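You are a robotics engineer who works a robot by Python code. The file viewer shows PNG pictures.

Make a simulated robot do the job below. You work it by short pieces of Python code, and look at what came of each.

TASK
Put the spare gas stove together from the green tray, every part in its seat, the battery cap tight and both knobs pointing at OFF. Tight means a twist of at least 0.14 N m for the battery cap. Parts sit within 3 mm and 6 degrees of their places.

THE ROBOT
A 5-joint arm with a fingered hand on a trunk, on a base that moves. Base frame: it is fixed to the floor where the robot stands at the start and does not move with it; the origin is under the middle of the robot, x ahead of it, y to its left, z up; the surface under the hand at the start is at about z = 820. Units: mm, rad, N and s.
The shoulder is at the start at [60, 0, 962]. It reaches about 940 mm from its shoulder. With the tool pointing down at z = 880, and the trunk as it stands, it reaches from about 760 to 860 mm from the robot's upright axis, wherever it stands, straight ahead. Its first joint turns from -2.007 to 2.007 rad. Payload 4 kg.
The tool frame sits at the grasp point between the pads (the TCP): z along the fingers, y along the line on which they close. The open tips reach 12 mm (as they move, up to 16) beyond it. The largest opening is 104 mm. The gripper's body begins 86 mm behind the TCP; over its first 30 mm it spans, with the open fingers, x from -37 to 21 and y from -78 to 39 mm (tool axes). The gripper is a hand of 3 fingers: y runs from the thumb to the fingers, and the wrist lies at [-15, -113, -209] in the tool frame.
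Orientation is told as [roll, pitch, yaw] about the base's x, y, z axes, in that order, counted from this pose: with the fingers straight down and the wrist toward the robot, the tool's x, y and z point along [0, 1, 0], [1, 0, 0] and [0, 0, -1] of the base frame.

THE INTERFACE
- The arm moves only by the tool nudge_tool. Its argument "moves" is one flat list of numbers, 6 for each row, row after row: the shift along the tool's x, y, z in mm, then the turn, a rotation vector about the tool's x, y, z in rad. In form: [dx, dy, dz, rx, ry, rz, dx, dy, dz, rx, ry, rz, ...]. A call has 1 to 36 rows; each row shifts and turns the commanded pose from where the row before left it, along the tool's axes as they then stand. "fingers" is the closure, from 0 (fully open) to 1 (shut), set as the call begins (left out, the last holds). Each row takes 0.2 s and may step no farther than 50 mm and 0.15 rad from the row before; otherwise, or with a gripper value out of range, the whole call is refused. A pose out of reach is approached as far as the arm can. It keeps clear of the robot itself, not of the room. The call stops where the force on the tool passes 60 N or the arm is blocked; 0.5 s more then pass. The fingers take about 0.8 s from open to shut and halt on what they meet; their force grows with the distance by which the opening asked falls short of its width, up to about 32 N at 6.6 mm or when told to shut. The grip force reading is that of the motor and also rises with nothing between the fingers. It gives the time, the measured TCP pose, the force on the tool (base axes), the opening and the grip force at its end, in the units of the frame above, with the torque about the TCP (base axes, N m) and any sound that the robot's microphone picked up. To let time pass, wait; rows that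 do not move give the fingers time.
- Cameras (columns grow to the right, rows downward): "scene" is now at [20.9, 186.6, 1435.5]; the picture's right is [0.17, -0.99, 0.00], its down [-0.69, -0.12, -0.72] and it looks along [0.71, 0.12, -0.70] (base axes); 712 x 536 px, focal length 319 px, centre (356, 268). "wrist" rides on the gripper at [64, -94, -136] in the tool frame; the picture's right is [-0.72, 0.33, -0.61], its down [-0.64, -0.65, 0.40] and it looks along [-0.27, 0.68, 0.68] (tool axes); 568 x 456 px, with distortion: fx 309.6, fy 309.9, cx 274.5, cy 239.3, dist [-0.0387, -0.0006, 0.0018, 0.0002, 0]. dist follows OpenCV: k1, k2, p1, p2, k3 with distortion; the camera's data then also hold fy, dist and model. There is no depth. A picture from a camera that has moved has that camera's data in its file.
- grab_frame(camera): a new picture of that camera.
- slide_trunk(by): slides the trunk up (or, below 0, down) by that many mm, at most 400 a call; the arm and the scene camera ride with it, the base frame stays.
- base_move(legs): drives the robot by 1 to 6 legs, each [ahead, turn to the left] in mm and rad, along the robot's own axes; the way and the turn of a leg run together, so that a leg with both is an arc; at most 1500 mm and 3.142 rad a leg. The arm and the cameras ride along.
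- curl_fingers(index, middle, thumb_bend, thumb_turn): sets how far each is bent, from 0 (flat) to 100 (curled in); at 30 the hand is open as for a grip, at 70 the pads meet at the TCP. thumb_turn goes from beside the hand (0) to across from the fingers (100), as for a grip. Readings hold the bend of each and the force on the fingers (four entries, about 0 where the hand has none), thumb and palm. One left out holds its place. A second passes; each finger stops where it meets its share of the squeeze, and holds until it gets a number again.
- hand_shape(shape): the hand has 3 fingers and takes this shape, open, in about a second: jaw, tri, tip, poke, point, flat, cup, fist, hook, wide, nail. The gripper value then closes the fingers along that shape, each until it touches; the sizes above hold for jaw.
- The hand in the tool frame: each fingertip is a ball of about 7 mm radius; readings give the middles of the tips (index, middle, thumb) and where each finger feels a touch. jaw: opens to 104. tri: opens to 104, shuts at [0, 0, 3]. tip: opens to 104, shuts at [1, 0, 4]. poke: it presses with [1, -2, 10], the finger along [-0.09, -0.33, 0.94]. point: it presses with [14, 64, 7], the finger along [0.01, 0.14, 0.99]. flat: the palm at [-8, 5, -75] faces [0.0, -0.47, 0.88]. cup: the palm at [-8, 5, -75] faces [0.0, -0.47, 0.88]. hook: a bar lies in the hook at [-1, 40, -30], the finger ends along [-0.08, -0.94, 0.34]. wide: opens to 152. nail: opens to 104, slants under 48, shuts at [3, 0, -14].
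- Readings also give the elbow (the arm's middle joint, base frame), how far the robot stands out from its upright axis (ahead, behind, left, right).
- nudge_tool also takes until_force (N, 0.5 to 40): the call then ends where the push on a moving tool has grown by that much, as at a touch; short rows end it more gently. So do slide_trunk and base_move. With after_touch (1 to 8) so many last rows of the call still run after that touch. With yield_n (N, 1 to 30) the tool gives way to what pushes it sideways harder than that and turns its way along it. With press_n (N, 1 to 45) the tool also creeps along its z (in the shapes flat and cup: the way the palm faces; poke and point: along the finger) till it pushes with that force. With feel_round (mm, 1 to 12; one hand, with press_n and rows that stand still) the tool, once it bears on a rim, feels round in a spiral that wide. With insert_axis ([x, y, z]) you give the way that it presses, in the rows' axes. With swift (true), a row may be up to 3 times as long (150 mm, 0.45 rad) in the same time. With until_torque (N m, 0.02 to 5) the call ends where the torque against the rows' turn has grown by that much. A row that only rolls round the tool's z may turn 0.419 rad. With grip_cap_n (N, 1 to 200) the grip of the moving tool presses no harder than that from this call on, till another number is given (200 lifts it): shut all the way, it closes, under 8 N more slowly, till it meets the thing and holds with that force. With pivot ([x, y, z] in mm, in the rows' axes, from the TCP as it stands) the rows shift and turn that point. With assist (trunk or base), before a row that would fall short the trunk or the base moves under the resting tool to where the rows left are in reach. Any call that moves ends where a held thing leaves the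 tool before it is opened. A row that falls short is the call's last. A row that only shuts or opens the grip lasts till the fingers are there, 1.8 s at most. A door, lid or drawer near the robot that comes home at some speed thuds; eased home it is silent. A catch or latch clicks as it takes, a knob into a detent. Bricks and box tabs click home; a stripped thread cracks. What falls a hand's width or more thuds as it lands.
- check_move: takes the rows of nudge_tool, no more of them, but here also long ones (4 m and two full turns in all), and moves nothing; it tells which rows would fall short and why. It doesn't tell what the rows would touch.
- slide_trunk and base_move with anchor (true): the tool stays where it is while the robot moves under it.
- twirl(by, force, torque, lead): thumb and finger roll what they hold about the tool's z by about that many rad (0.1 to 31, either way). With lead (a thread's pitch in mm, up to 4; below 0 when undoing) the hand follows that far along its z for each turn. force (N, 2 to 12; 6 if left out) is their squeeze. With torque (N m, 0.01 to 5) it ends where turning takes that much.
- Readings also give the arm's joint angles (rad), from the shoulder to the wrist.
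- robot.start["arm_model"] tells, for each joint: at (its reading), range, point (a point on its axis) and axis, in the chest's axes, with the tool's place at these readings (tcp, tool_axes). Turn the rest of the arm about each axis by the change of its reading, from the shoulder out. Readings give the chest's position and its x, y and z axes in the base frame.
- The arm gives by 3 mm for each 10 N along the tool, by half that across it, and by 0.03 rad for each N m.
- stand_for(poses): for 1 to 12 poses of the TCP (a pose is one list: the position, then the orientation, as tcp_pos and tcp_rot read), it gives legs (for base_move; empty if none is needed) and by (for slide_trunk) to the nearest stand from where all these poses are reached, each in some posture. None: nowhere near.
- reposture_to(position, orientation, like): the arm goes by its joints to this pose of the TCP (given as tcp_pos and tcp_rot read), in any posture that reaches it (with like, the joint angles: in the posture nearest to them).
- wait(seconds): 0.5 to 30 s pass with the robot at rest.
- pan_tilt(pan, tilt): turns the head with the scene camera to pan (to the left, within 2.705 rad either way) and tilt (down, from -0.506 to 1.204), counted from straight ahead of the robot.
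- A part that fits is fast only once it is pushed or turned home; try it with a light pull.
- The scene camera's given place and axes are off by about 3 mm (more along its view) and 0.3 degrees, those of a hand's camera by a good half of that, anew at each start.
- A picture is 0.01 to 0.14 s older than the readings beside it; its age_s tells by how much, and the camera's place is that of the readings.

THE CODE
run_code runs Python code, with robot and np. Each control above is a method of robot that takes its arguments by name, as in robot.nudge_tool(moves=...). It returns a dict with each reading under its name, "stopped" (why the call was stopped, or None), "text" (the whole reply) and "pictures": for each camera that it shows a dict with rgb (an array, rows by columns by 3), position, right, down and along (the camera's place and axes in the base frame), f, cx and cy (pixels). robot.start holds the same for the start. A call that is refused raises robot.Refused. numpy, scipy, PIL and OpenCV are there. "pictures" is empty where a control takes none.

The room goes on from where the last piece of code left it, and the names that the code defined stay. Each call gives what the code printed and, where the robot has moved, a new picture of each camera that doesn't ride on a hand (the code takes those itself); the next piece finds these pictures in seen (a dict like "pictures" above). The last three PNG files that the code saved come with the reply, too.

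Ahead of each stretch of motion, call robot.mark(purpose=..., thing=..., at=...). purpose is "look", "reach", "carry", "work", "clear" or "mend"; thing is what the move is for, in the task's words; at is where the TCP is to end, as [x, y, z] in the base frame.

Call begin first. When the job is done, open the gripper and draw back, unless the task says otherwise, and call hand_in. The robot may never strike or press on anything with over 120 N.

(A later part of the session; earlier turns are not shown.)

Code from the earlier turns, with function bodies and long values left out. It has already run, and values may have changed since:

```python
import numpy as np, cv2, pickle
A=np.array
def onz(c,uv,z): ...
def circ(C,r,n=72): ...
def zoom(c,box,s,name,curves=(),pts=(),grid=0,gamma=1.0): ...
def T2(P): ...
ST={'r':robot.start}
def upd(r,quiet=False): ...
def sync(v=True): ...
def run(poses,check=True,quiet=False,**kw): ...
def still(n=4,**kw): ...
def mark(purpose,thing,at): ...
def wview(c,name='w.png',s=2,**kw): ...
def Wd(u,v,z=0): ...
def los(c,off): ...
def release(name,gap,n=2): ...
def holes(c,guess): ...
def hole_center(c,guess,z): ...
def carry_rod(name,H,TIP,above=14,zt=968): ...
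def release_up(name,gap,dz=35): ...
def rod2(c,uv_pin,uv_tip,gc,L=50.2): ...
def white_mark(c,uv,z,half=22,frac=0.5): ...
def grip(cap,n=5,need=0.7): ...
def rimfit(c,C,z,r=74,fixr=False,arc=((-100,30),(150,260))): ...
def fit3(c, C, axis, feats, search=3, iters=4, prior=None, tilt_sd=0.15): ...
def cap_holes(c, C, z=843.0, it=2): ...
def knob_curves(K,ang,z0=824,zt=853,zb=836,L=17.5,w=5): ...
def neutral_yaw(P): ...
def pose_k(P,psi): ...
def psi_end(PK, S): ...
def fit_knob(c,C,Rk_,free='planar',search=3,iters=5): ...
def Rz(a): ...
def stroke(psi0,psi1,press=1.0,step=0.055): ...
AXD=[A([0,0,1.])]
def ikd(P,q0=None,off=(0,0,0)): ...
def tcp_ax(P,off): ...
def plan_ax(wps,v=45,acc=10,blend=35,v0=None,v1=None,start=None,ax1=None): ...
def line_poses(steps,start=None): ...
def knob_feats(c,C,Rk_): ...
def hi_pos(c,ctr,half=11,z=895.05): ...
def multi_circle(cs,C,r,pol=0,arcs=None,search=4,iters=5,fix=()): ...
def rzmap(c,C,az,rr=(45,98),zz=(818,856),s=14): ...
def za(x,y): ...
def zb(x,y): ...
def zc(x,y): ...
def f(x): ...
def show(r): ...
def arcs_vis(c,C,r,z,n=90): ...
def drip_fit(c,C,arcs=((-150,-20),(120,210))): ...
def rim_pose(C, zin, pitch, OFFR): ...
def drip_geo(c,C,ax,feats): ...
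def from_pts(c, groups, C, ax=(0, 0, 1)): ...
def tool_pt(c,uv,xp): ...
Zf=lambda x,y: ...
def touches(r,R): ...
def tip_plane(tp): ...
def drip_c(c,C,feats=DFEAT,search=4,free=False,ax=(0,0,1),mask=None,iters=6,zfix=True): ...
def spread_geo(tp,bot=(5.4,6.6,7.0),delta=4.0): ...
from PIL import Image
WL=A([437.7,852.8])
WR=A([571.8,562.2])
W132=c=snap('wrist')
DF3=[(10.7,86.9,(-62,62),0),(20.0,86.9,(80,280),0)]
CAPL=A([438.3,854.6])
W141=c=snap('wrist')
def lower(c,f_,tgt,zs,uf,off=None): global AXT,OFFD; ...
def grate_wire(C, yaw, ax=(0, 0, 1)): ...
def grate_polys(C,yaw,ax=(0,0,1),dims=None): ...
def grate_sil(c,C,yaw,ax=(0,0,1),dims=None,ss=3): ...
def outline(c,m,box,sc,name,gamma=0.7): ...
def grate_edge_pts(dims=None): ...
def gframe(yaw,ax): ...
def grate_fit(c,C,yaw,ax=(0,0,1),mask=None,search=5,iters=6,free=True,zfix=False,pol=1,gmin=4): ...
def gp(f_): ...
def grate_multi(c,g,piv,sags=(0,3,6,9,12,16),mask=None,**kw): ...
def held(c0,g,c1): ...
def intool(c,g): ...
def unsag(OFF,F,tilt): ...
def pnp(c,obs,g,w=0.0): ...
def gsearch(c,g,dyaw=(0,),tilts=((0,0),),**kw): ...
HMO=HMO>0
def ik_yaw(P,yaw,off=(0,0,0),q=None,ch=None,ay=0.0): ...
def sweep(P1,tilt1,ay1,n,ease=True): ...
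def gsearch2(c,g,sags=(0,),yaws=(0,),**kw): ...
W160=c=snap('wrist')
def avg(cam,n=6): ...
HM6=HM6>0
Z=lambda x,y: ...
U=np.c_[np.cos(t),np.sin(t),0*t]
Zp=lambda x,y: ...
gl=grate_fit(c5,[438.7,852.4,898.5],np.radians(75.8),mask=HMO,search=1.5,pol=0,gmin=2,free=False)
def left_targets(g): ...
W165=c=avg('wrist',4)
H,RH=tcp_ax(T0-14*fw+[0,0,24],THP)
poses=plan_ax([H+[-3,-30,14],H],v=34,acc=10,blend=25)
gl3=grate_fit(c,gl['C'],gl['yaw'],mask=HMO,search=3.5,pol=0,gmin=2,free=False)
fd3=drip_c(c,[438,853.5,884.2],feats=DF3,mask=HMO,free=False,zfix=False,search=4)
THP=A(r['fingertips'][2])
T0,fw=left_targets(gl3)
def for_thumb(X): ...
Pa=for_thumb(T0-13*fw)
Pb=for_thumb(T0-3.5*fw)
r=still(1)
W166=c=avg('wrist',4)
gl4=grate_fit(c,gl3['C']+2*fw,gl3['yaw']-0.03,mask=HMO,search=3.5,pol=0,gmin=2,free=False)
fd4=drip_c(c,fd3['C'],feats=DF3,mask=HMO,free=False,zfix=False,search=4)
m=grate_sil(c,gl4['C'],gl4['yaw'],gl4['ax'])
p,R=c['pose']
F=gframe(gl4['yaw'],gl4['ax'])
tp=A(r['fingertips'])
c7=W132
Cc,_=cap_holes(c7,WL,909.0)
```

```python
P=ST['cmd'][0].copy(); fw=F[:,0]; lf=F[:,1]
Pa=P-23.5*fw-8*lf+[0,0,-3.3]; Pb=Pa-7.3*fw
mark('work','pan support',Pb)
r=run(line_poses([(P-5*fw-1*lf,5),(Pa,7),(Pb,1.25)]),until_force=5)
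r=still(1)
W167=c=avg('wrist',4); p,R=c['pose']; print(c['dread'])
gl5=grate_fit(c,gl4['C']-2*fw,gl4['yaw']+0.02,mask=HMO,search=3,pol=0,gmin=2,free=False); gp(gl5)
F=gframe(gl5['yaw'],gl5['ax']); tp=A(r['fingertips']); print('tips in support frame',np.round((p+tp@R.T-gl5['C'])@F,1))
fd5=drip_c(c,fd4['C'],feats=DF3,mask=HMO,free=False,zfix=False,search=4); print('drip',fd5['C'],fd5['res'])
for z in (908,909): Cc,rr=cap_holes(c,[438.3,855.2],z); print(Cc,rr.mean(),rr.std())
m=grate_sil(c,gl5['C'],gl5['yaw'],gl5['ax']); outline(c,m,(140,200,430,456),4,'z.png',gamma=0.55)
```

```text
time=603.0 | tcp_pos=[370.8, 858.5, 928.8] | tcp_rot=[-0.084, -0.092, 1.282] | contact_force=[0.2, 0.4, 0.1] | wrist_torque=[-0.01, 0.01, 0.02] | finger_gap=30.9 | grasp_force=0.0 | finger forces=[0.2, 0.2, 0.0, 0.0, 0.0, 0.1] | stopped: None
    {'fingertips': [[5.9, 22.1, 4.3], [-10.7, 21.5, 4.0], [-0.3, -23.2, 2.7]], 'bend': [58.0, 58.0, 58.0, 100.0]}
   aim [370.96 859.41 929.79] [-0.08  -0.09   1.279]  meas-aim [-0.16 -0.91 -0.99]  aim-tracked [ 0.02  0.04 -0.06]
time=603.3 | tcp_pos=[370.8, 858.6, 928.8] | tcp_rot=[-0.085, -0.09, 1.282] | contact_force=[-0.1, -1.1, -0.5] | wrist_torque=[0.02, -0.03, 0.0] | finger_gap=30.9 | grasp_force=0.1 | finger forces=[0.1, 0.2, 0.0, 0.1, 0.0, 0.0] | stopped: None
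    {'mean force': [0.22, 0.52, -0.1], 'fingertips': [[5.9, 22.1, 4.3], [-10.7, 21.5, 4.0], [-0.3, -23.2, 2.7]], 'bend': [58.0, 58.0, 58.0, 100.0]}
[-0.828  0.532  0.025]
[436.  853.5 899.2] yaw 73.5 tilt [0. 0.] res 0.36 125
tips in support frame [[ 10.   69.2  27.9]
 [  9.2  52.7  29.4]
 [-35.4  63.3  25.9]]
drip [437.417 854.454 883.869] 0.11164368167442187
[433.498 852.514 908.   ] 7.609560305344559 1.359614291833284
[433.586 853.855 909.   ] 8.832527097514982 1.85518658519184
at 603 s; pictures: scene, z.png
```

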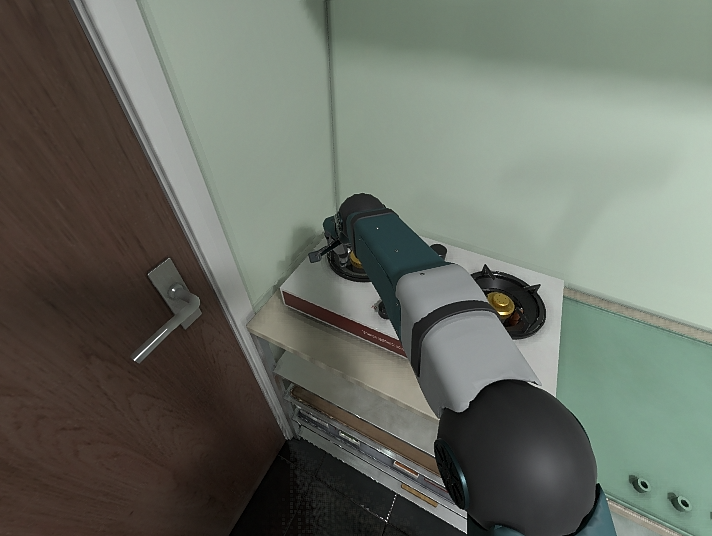

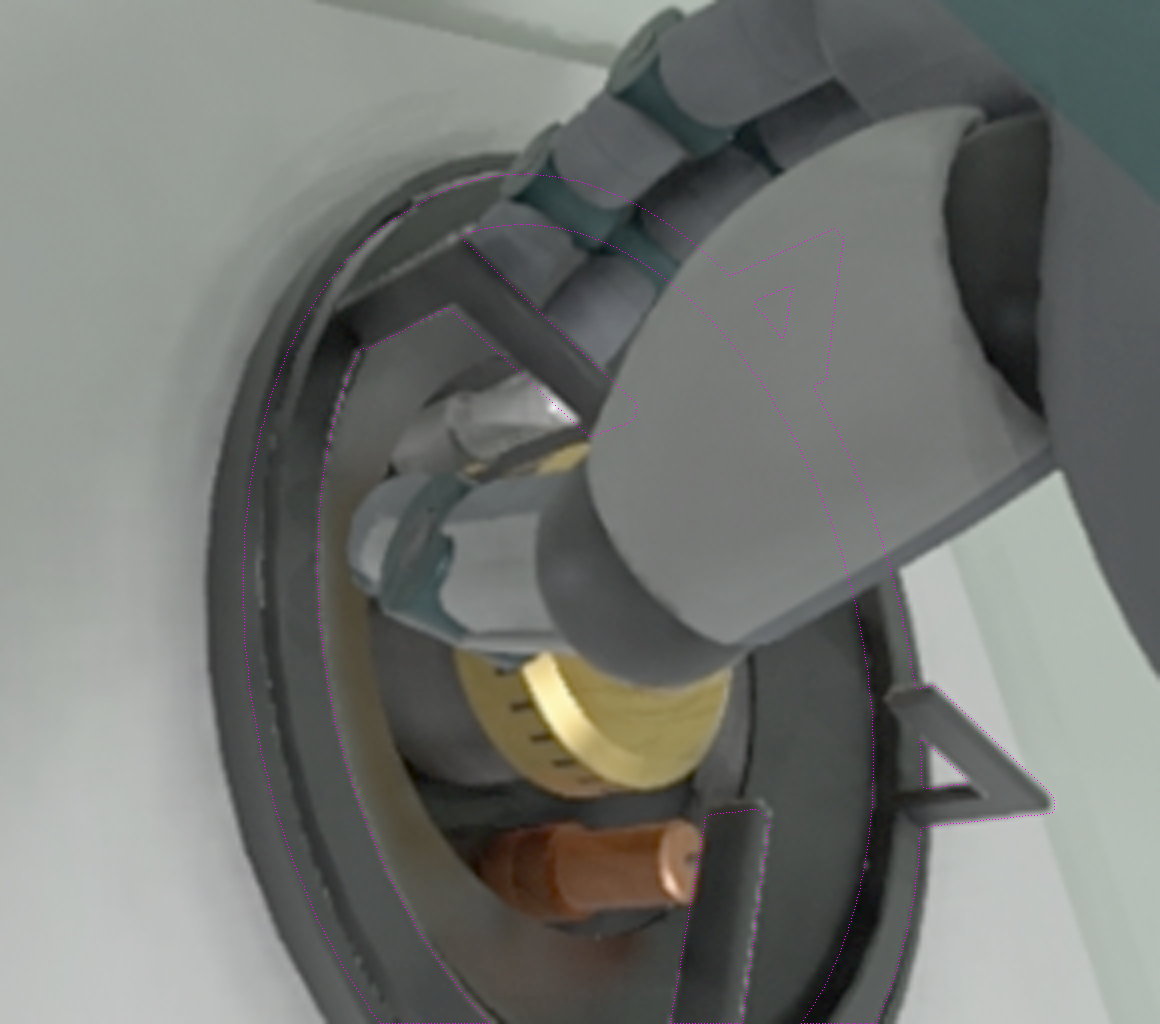

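```python
P=ST['cmd'][0].copy()
E=A([420.,836.,990.])
mark('clear','pan support',E)
AXD[0]=A([0.12,-0.04,0.992])
r=run(plan_ax([P+6*fw+[0,0,10],P+6*fw+[0,0,30],E],v=22,acc=6,blend=12),fingers=0.6)
W168=c=avg('wrist',6); print(c['dread'],ST['cmd'][0]-E)
gl6=grate_fit(c,[437.5,854,898.5],gl5['yaw'],mask=HM6,search=2,pol=0,gmin=2,free=False); gp(gl6)
fd6=drip_c(c,[437.5,854.5,884.2],feats=DF3,mask=HM6,free=True,zfix=False,search=3); print('drip',fd6['C'],fd6['tilt'],fd6['res'])
for z in (908,909,910): Cc,rr=cap_holes(c,[438.3,855.2],z); print(Cc,rr.mean(),rr.std())
f_=gl6; F=gframe(f_['yaw'],f_['ax'])
zoom(c,(70,195,310,456),5,'z.png',gamma=0.5,curves=[f_['C']+(r_*U+[0,0,6])@F.T for r_ in (74,82)]+grate_wire(f_['C'],f_['yaw'],f_['ax'])[4:])
```

```text
time=605.1 | tcp_pos=[419.7, 835.2, 990.0] | tcp_rot=[-0.12, -0.041, 1.266] | contact_force=[-1.3, -0.2, 0.5] | wrist_torque=[0.0, 0.0, 0.03] | finger_gap=58.4 | grasp_force=0.0 | finger forces=[0.0, 0.0, 0.1, 0.0, 0.0, 0.0] | stopped: None
    {'fingertips': [[6.0, 37.4, 4.6], [-10.9, 37.6, 3.8], [0.0, -38.0, 3.8]], 'bend': [47.0, 47.0, 49.0, 100.0]}
[ 0.594 -0.279 -0.719] [0. 0. 0.]
[436.8 853.7 900. ] yaw 73.3 tilt [0. 0.] res 0.38 229
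drip [436.945 853.787 884.823] [0.252 0.056] 0.0784627163437088
[437.726 854.742 908.   ] 9.09912058428106 0.050673194893460206
[437.126 854.299 909.   ] 9.05480995033165 0.05042642803627064
[436.526 853.856 910.   ] 9.010499316382253 0.05017966117904588
at 605 s; pictures: scene, z.png
```

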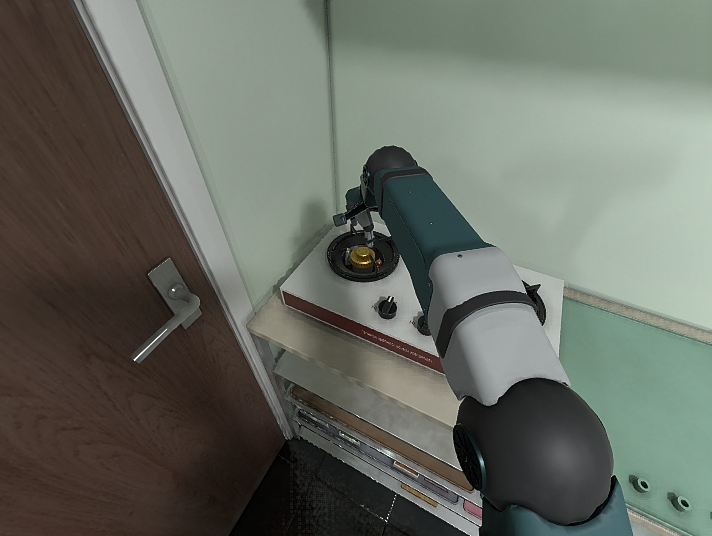

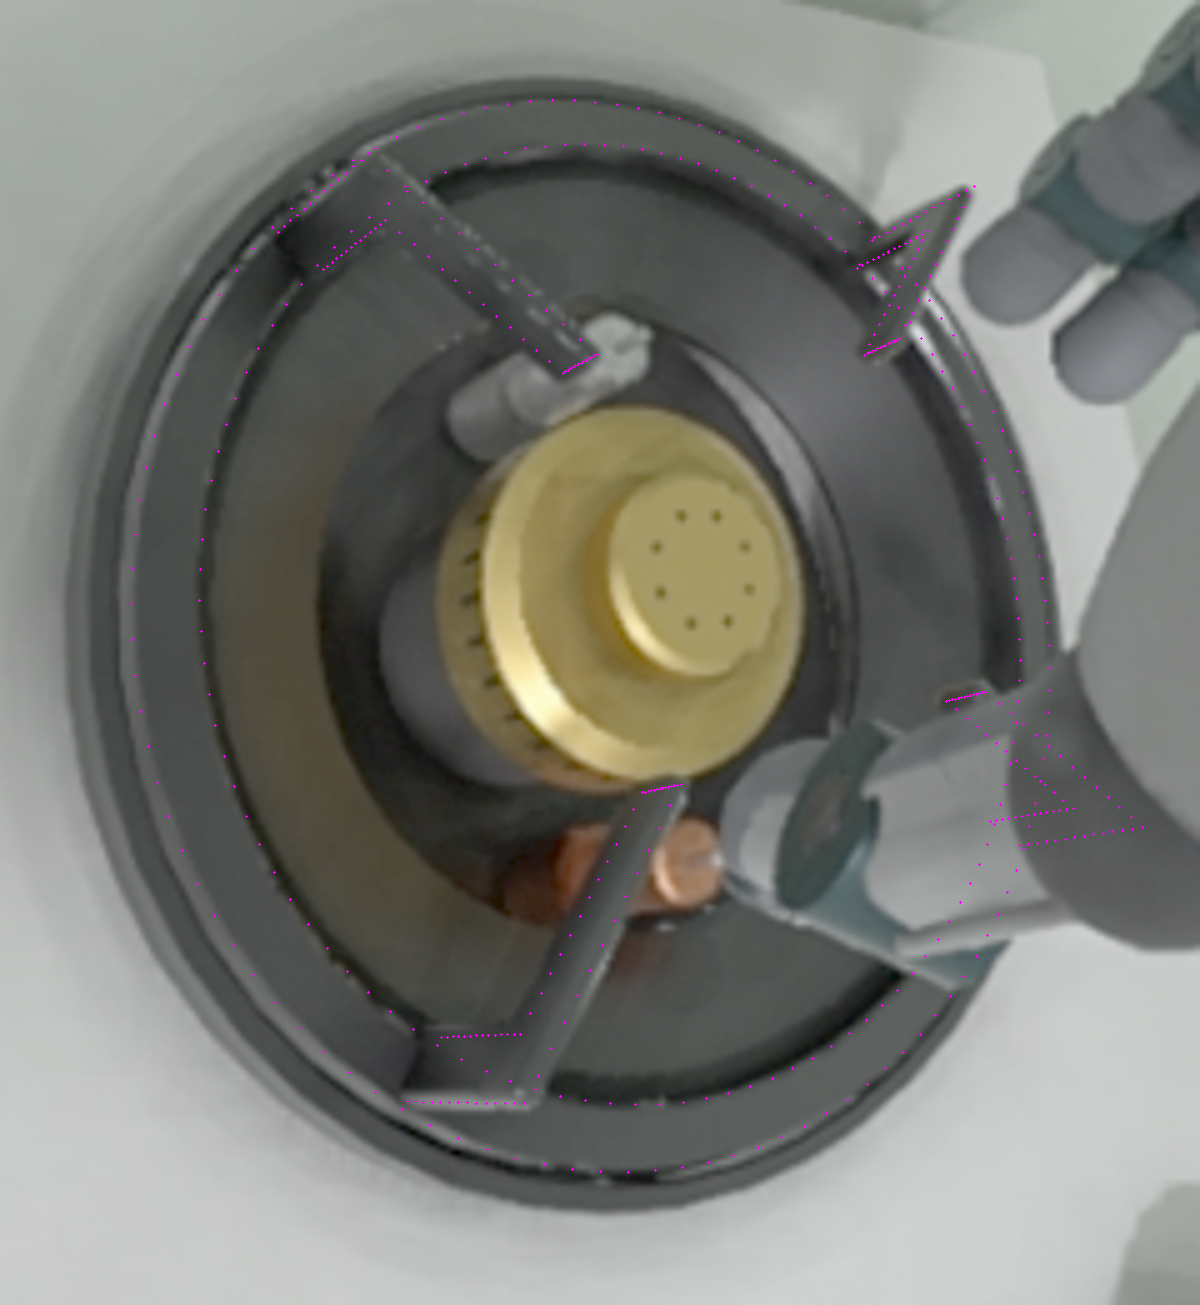

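```python
AXD[0]=A([0,0,1.])
E=A(Wd(610,10,1040),float); V=A(Wd(640,400,1035),float)
mark('clear','stove',E)
r=run(plan_ax([V,E],v=42,acc=9,blend=90),fingers=0.0)
r=still(2)
sm=avg('scene',8)
Image.fromarray(sm['rgb']).resize((1424,1072),Image.LANCZOS).save('s.png')
zoom(sm,(270,205,580,420),4,'z.png',gamma=0.7)
print(r['text'])
```

```text
time=609.3 | tcp_pos=[548.6, 270.3, 1039.3] | tcp_rot=[-0.001, -0.003, 0.2] | contact_force=[0.9, 0.5, 0.0] | wrist_torque=[0.02, -0.04, -0.02] | finger_gap=150.9 | grasp_force=0.0 | finger forces=[0.1, 0.0, 0.0, 0.1, 0.1, 0.1] | stopped: None
    {'fingertips': [[6.6, 82.9, -13.9], [-10.5, 83.7, -13.3], [-0.2, -82.8, -14.6]], 'bend': [14.0, 16.0, 0.0, 100.0]}
time=609.8 | tcp_pos=[548.6, 269.8, 1039.4] | tcp_rot=[-0.001, -0.003, 0.2] | contact_force=[0.1, 0.7, -0.4] | wrist_torque=[0.02, 0.0, -0.01] | finger_gap=150.9 | grasp_force=0.0 | finger forces=[0.0, 0.0, 0.0, 0.0, 0.0, 0.0] | stopped: None
    {'mean force': [-0.27, -0.24, 0.09], 'fingertips': [[6.6, 82.9, -13.9], [-10.5, 83.7, -13.3], [-0.2, -82.8, -14.6]], 'bend': [14.0, 16.0, 0.0, 100.0]}
time: 609.8
tcp_pos: [548.6, 269.8, 1039.4]
tcp_rot: [-0.001, -0.003, 0.2]
contact_force: [0.1, 0.7, -0.4]
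mean force: [-0.27, -0.24, 0.09]
wrist_torque: [0.02, 0.0, -0.01]
finger_gap: 150.9
grasp_force: 0.0
shape: wide
bend: [14.0, 16.0, 0.0, 100.0]
finger forces: [0.0, 0.0, 0.0, 0.0, 0.0, 0.0]
fingertips: [[6.6, 82.9, -13.9], [-10.5, 83.7, -13.3], [-0.2, -82.8, -14.6]]
joint angles: [-0.447, -0.131, 0.0, 1.96, 0.0, 0.663, -0.003]
elbow: [92.7, 165.5, 1300.9]
joints allow a turn about the tool's z of: [0.0, 0.0]
trunk travel left (down, up): [-475.0, 515.0]
robot x, y, heading: [41.6, 180.4, -0.246]
stands out: [564.0, 286.0, 326.0, 326.0]
chest position: [41.6, 179.3, 961.9]
chest axes: [[0.9697, -0.2445, 0.0], [0.2445, 0.9697, -0.0001], [0.0, 0.0001, 1.0]]
head pan, tilt: [1.15, 0.799]
at 610 s; pictures: scene, s.png, z.png
```

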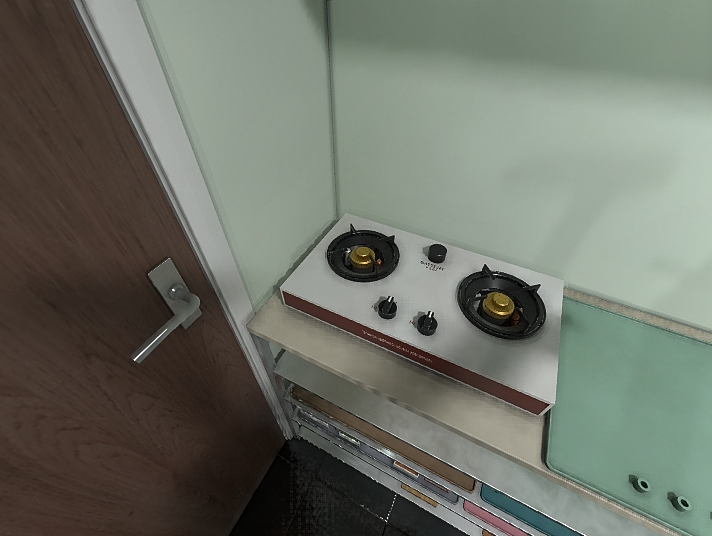

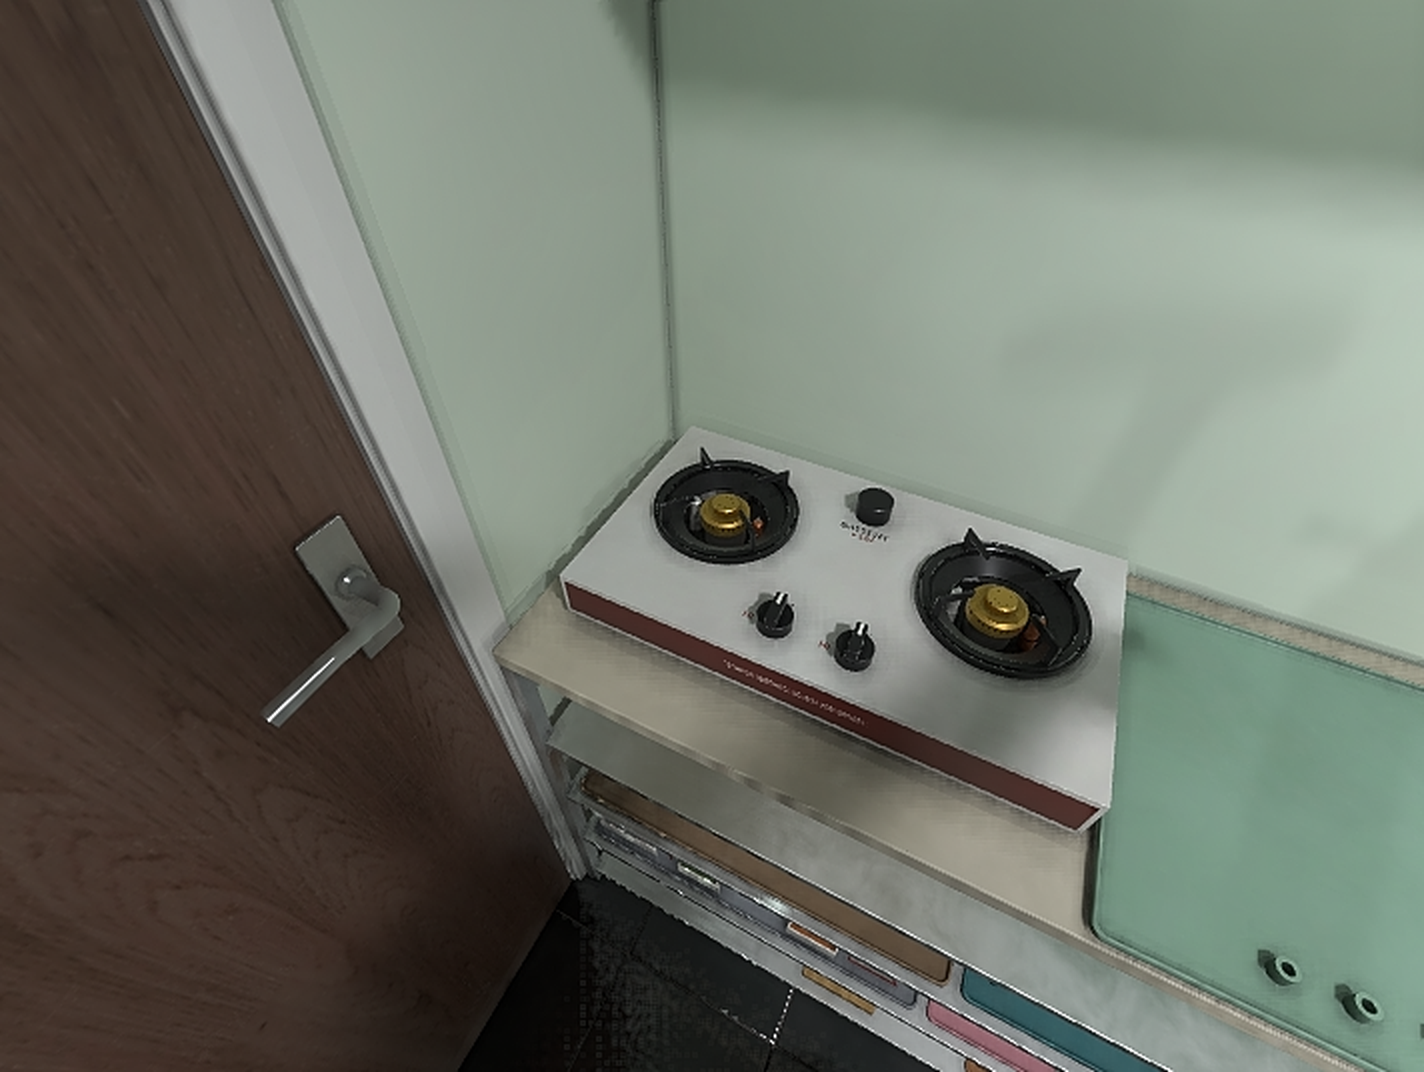

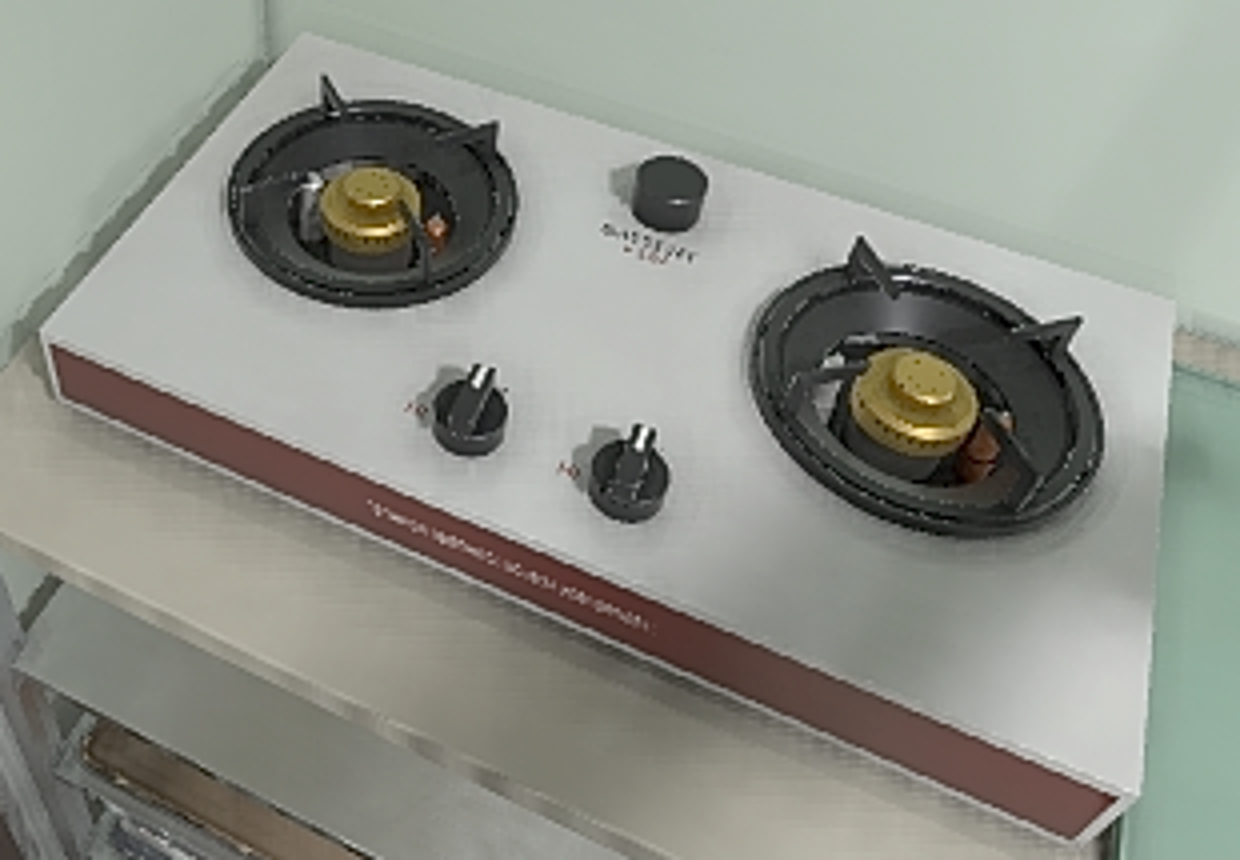

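```python
zoom(W165,(205,390,290,456),12,'z.png',gamma=0.7)
zoom(W160,(0,215,60,295),12,'z2.png',gamma=0.7)
def dirn(c,a,b,z): Q=onz(c,A([a,b],float),z); d=Q[1]-Q[0]; return round(np.degrees(np.arctan2(d[1],d[0])),1),round(np.linalg.norm(d),1)
def stripe(c,box,z=929):
    x0,y0,x1,y1=box; I=c['rgb'][y0:y1,x0:x1].astype(float).mean(2); w=np.clip(I-(I.min()+I.max())/2,0,None); ys,xs=np.nonzero(w); Q=onz(c,np.c_[xs+x0,ys+y0].astype(float),z)[:,:2]; ww=w[ys,xs]
    m=(Q*ww[:,None]).sum(0)/ww.sum(); e=np.linalg.eigh(((Q-m)*ww[:,None]).T@(Q-m))[1][:,1]; return np.round(m,1),round(np.degrees(np.arctan2(e[1],e[0]))%180,1)
print('left',stripe(W165,(260,419,276,431)),'right',stripe(W160,(0,235,28,247)),'stove axis 24.7')
```

```text
left (array([377.2, 695.9]), np.float64(26.8)) right (array([414.7, 619.9]), np.float64(27.2)) stove axis 24.7
at 610 s; pictures: z.png, z2.png
```

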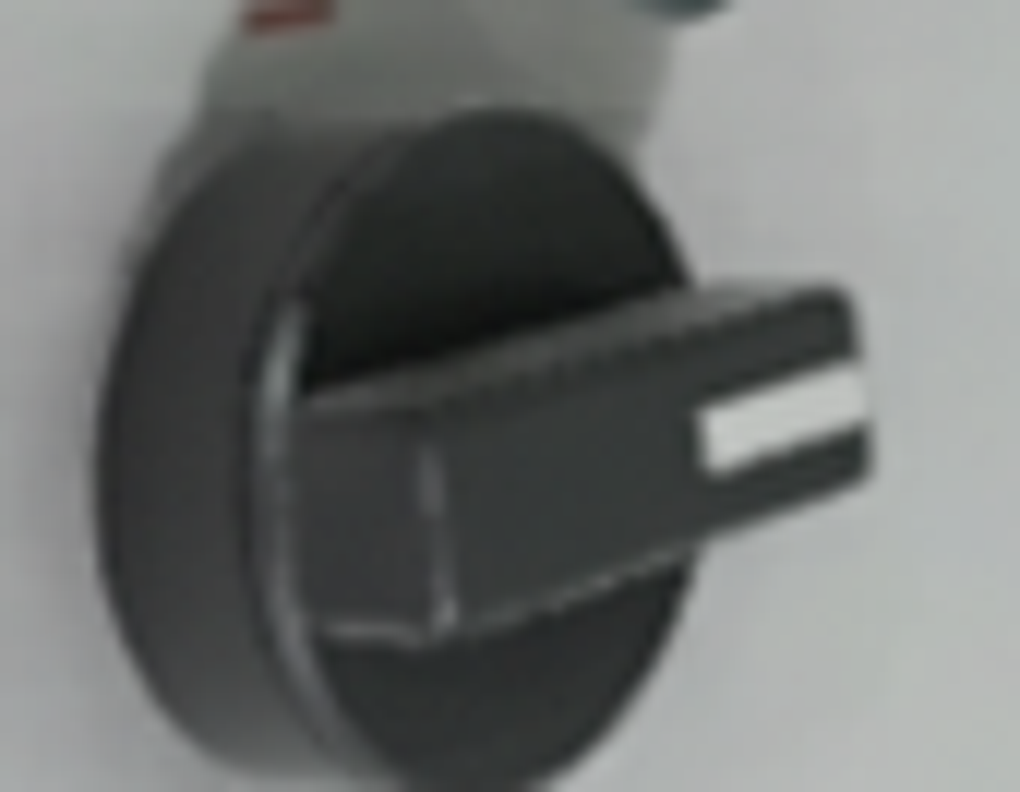

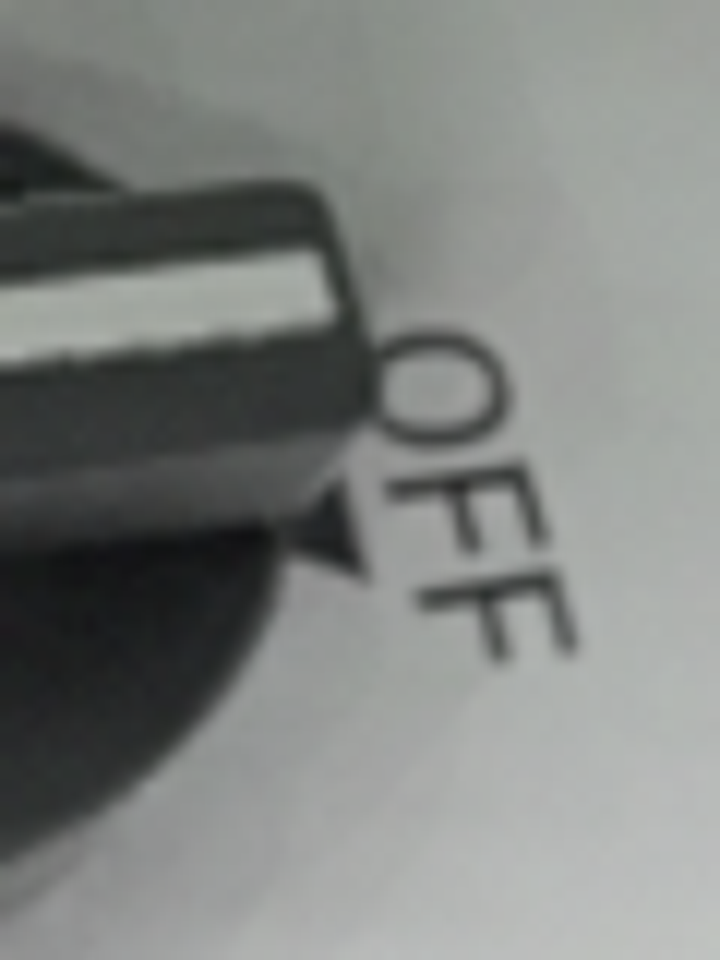

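Request:
hand_in()

```text
Handed in.
```

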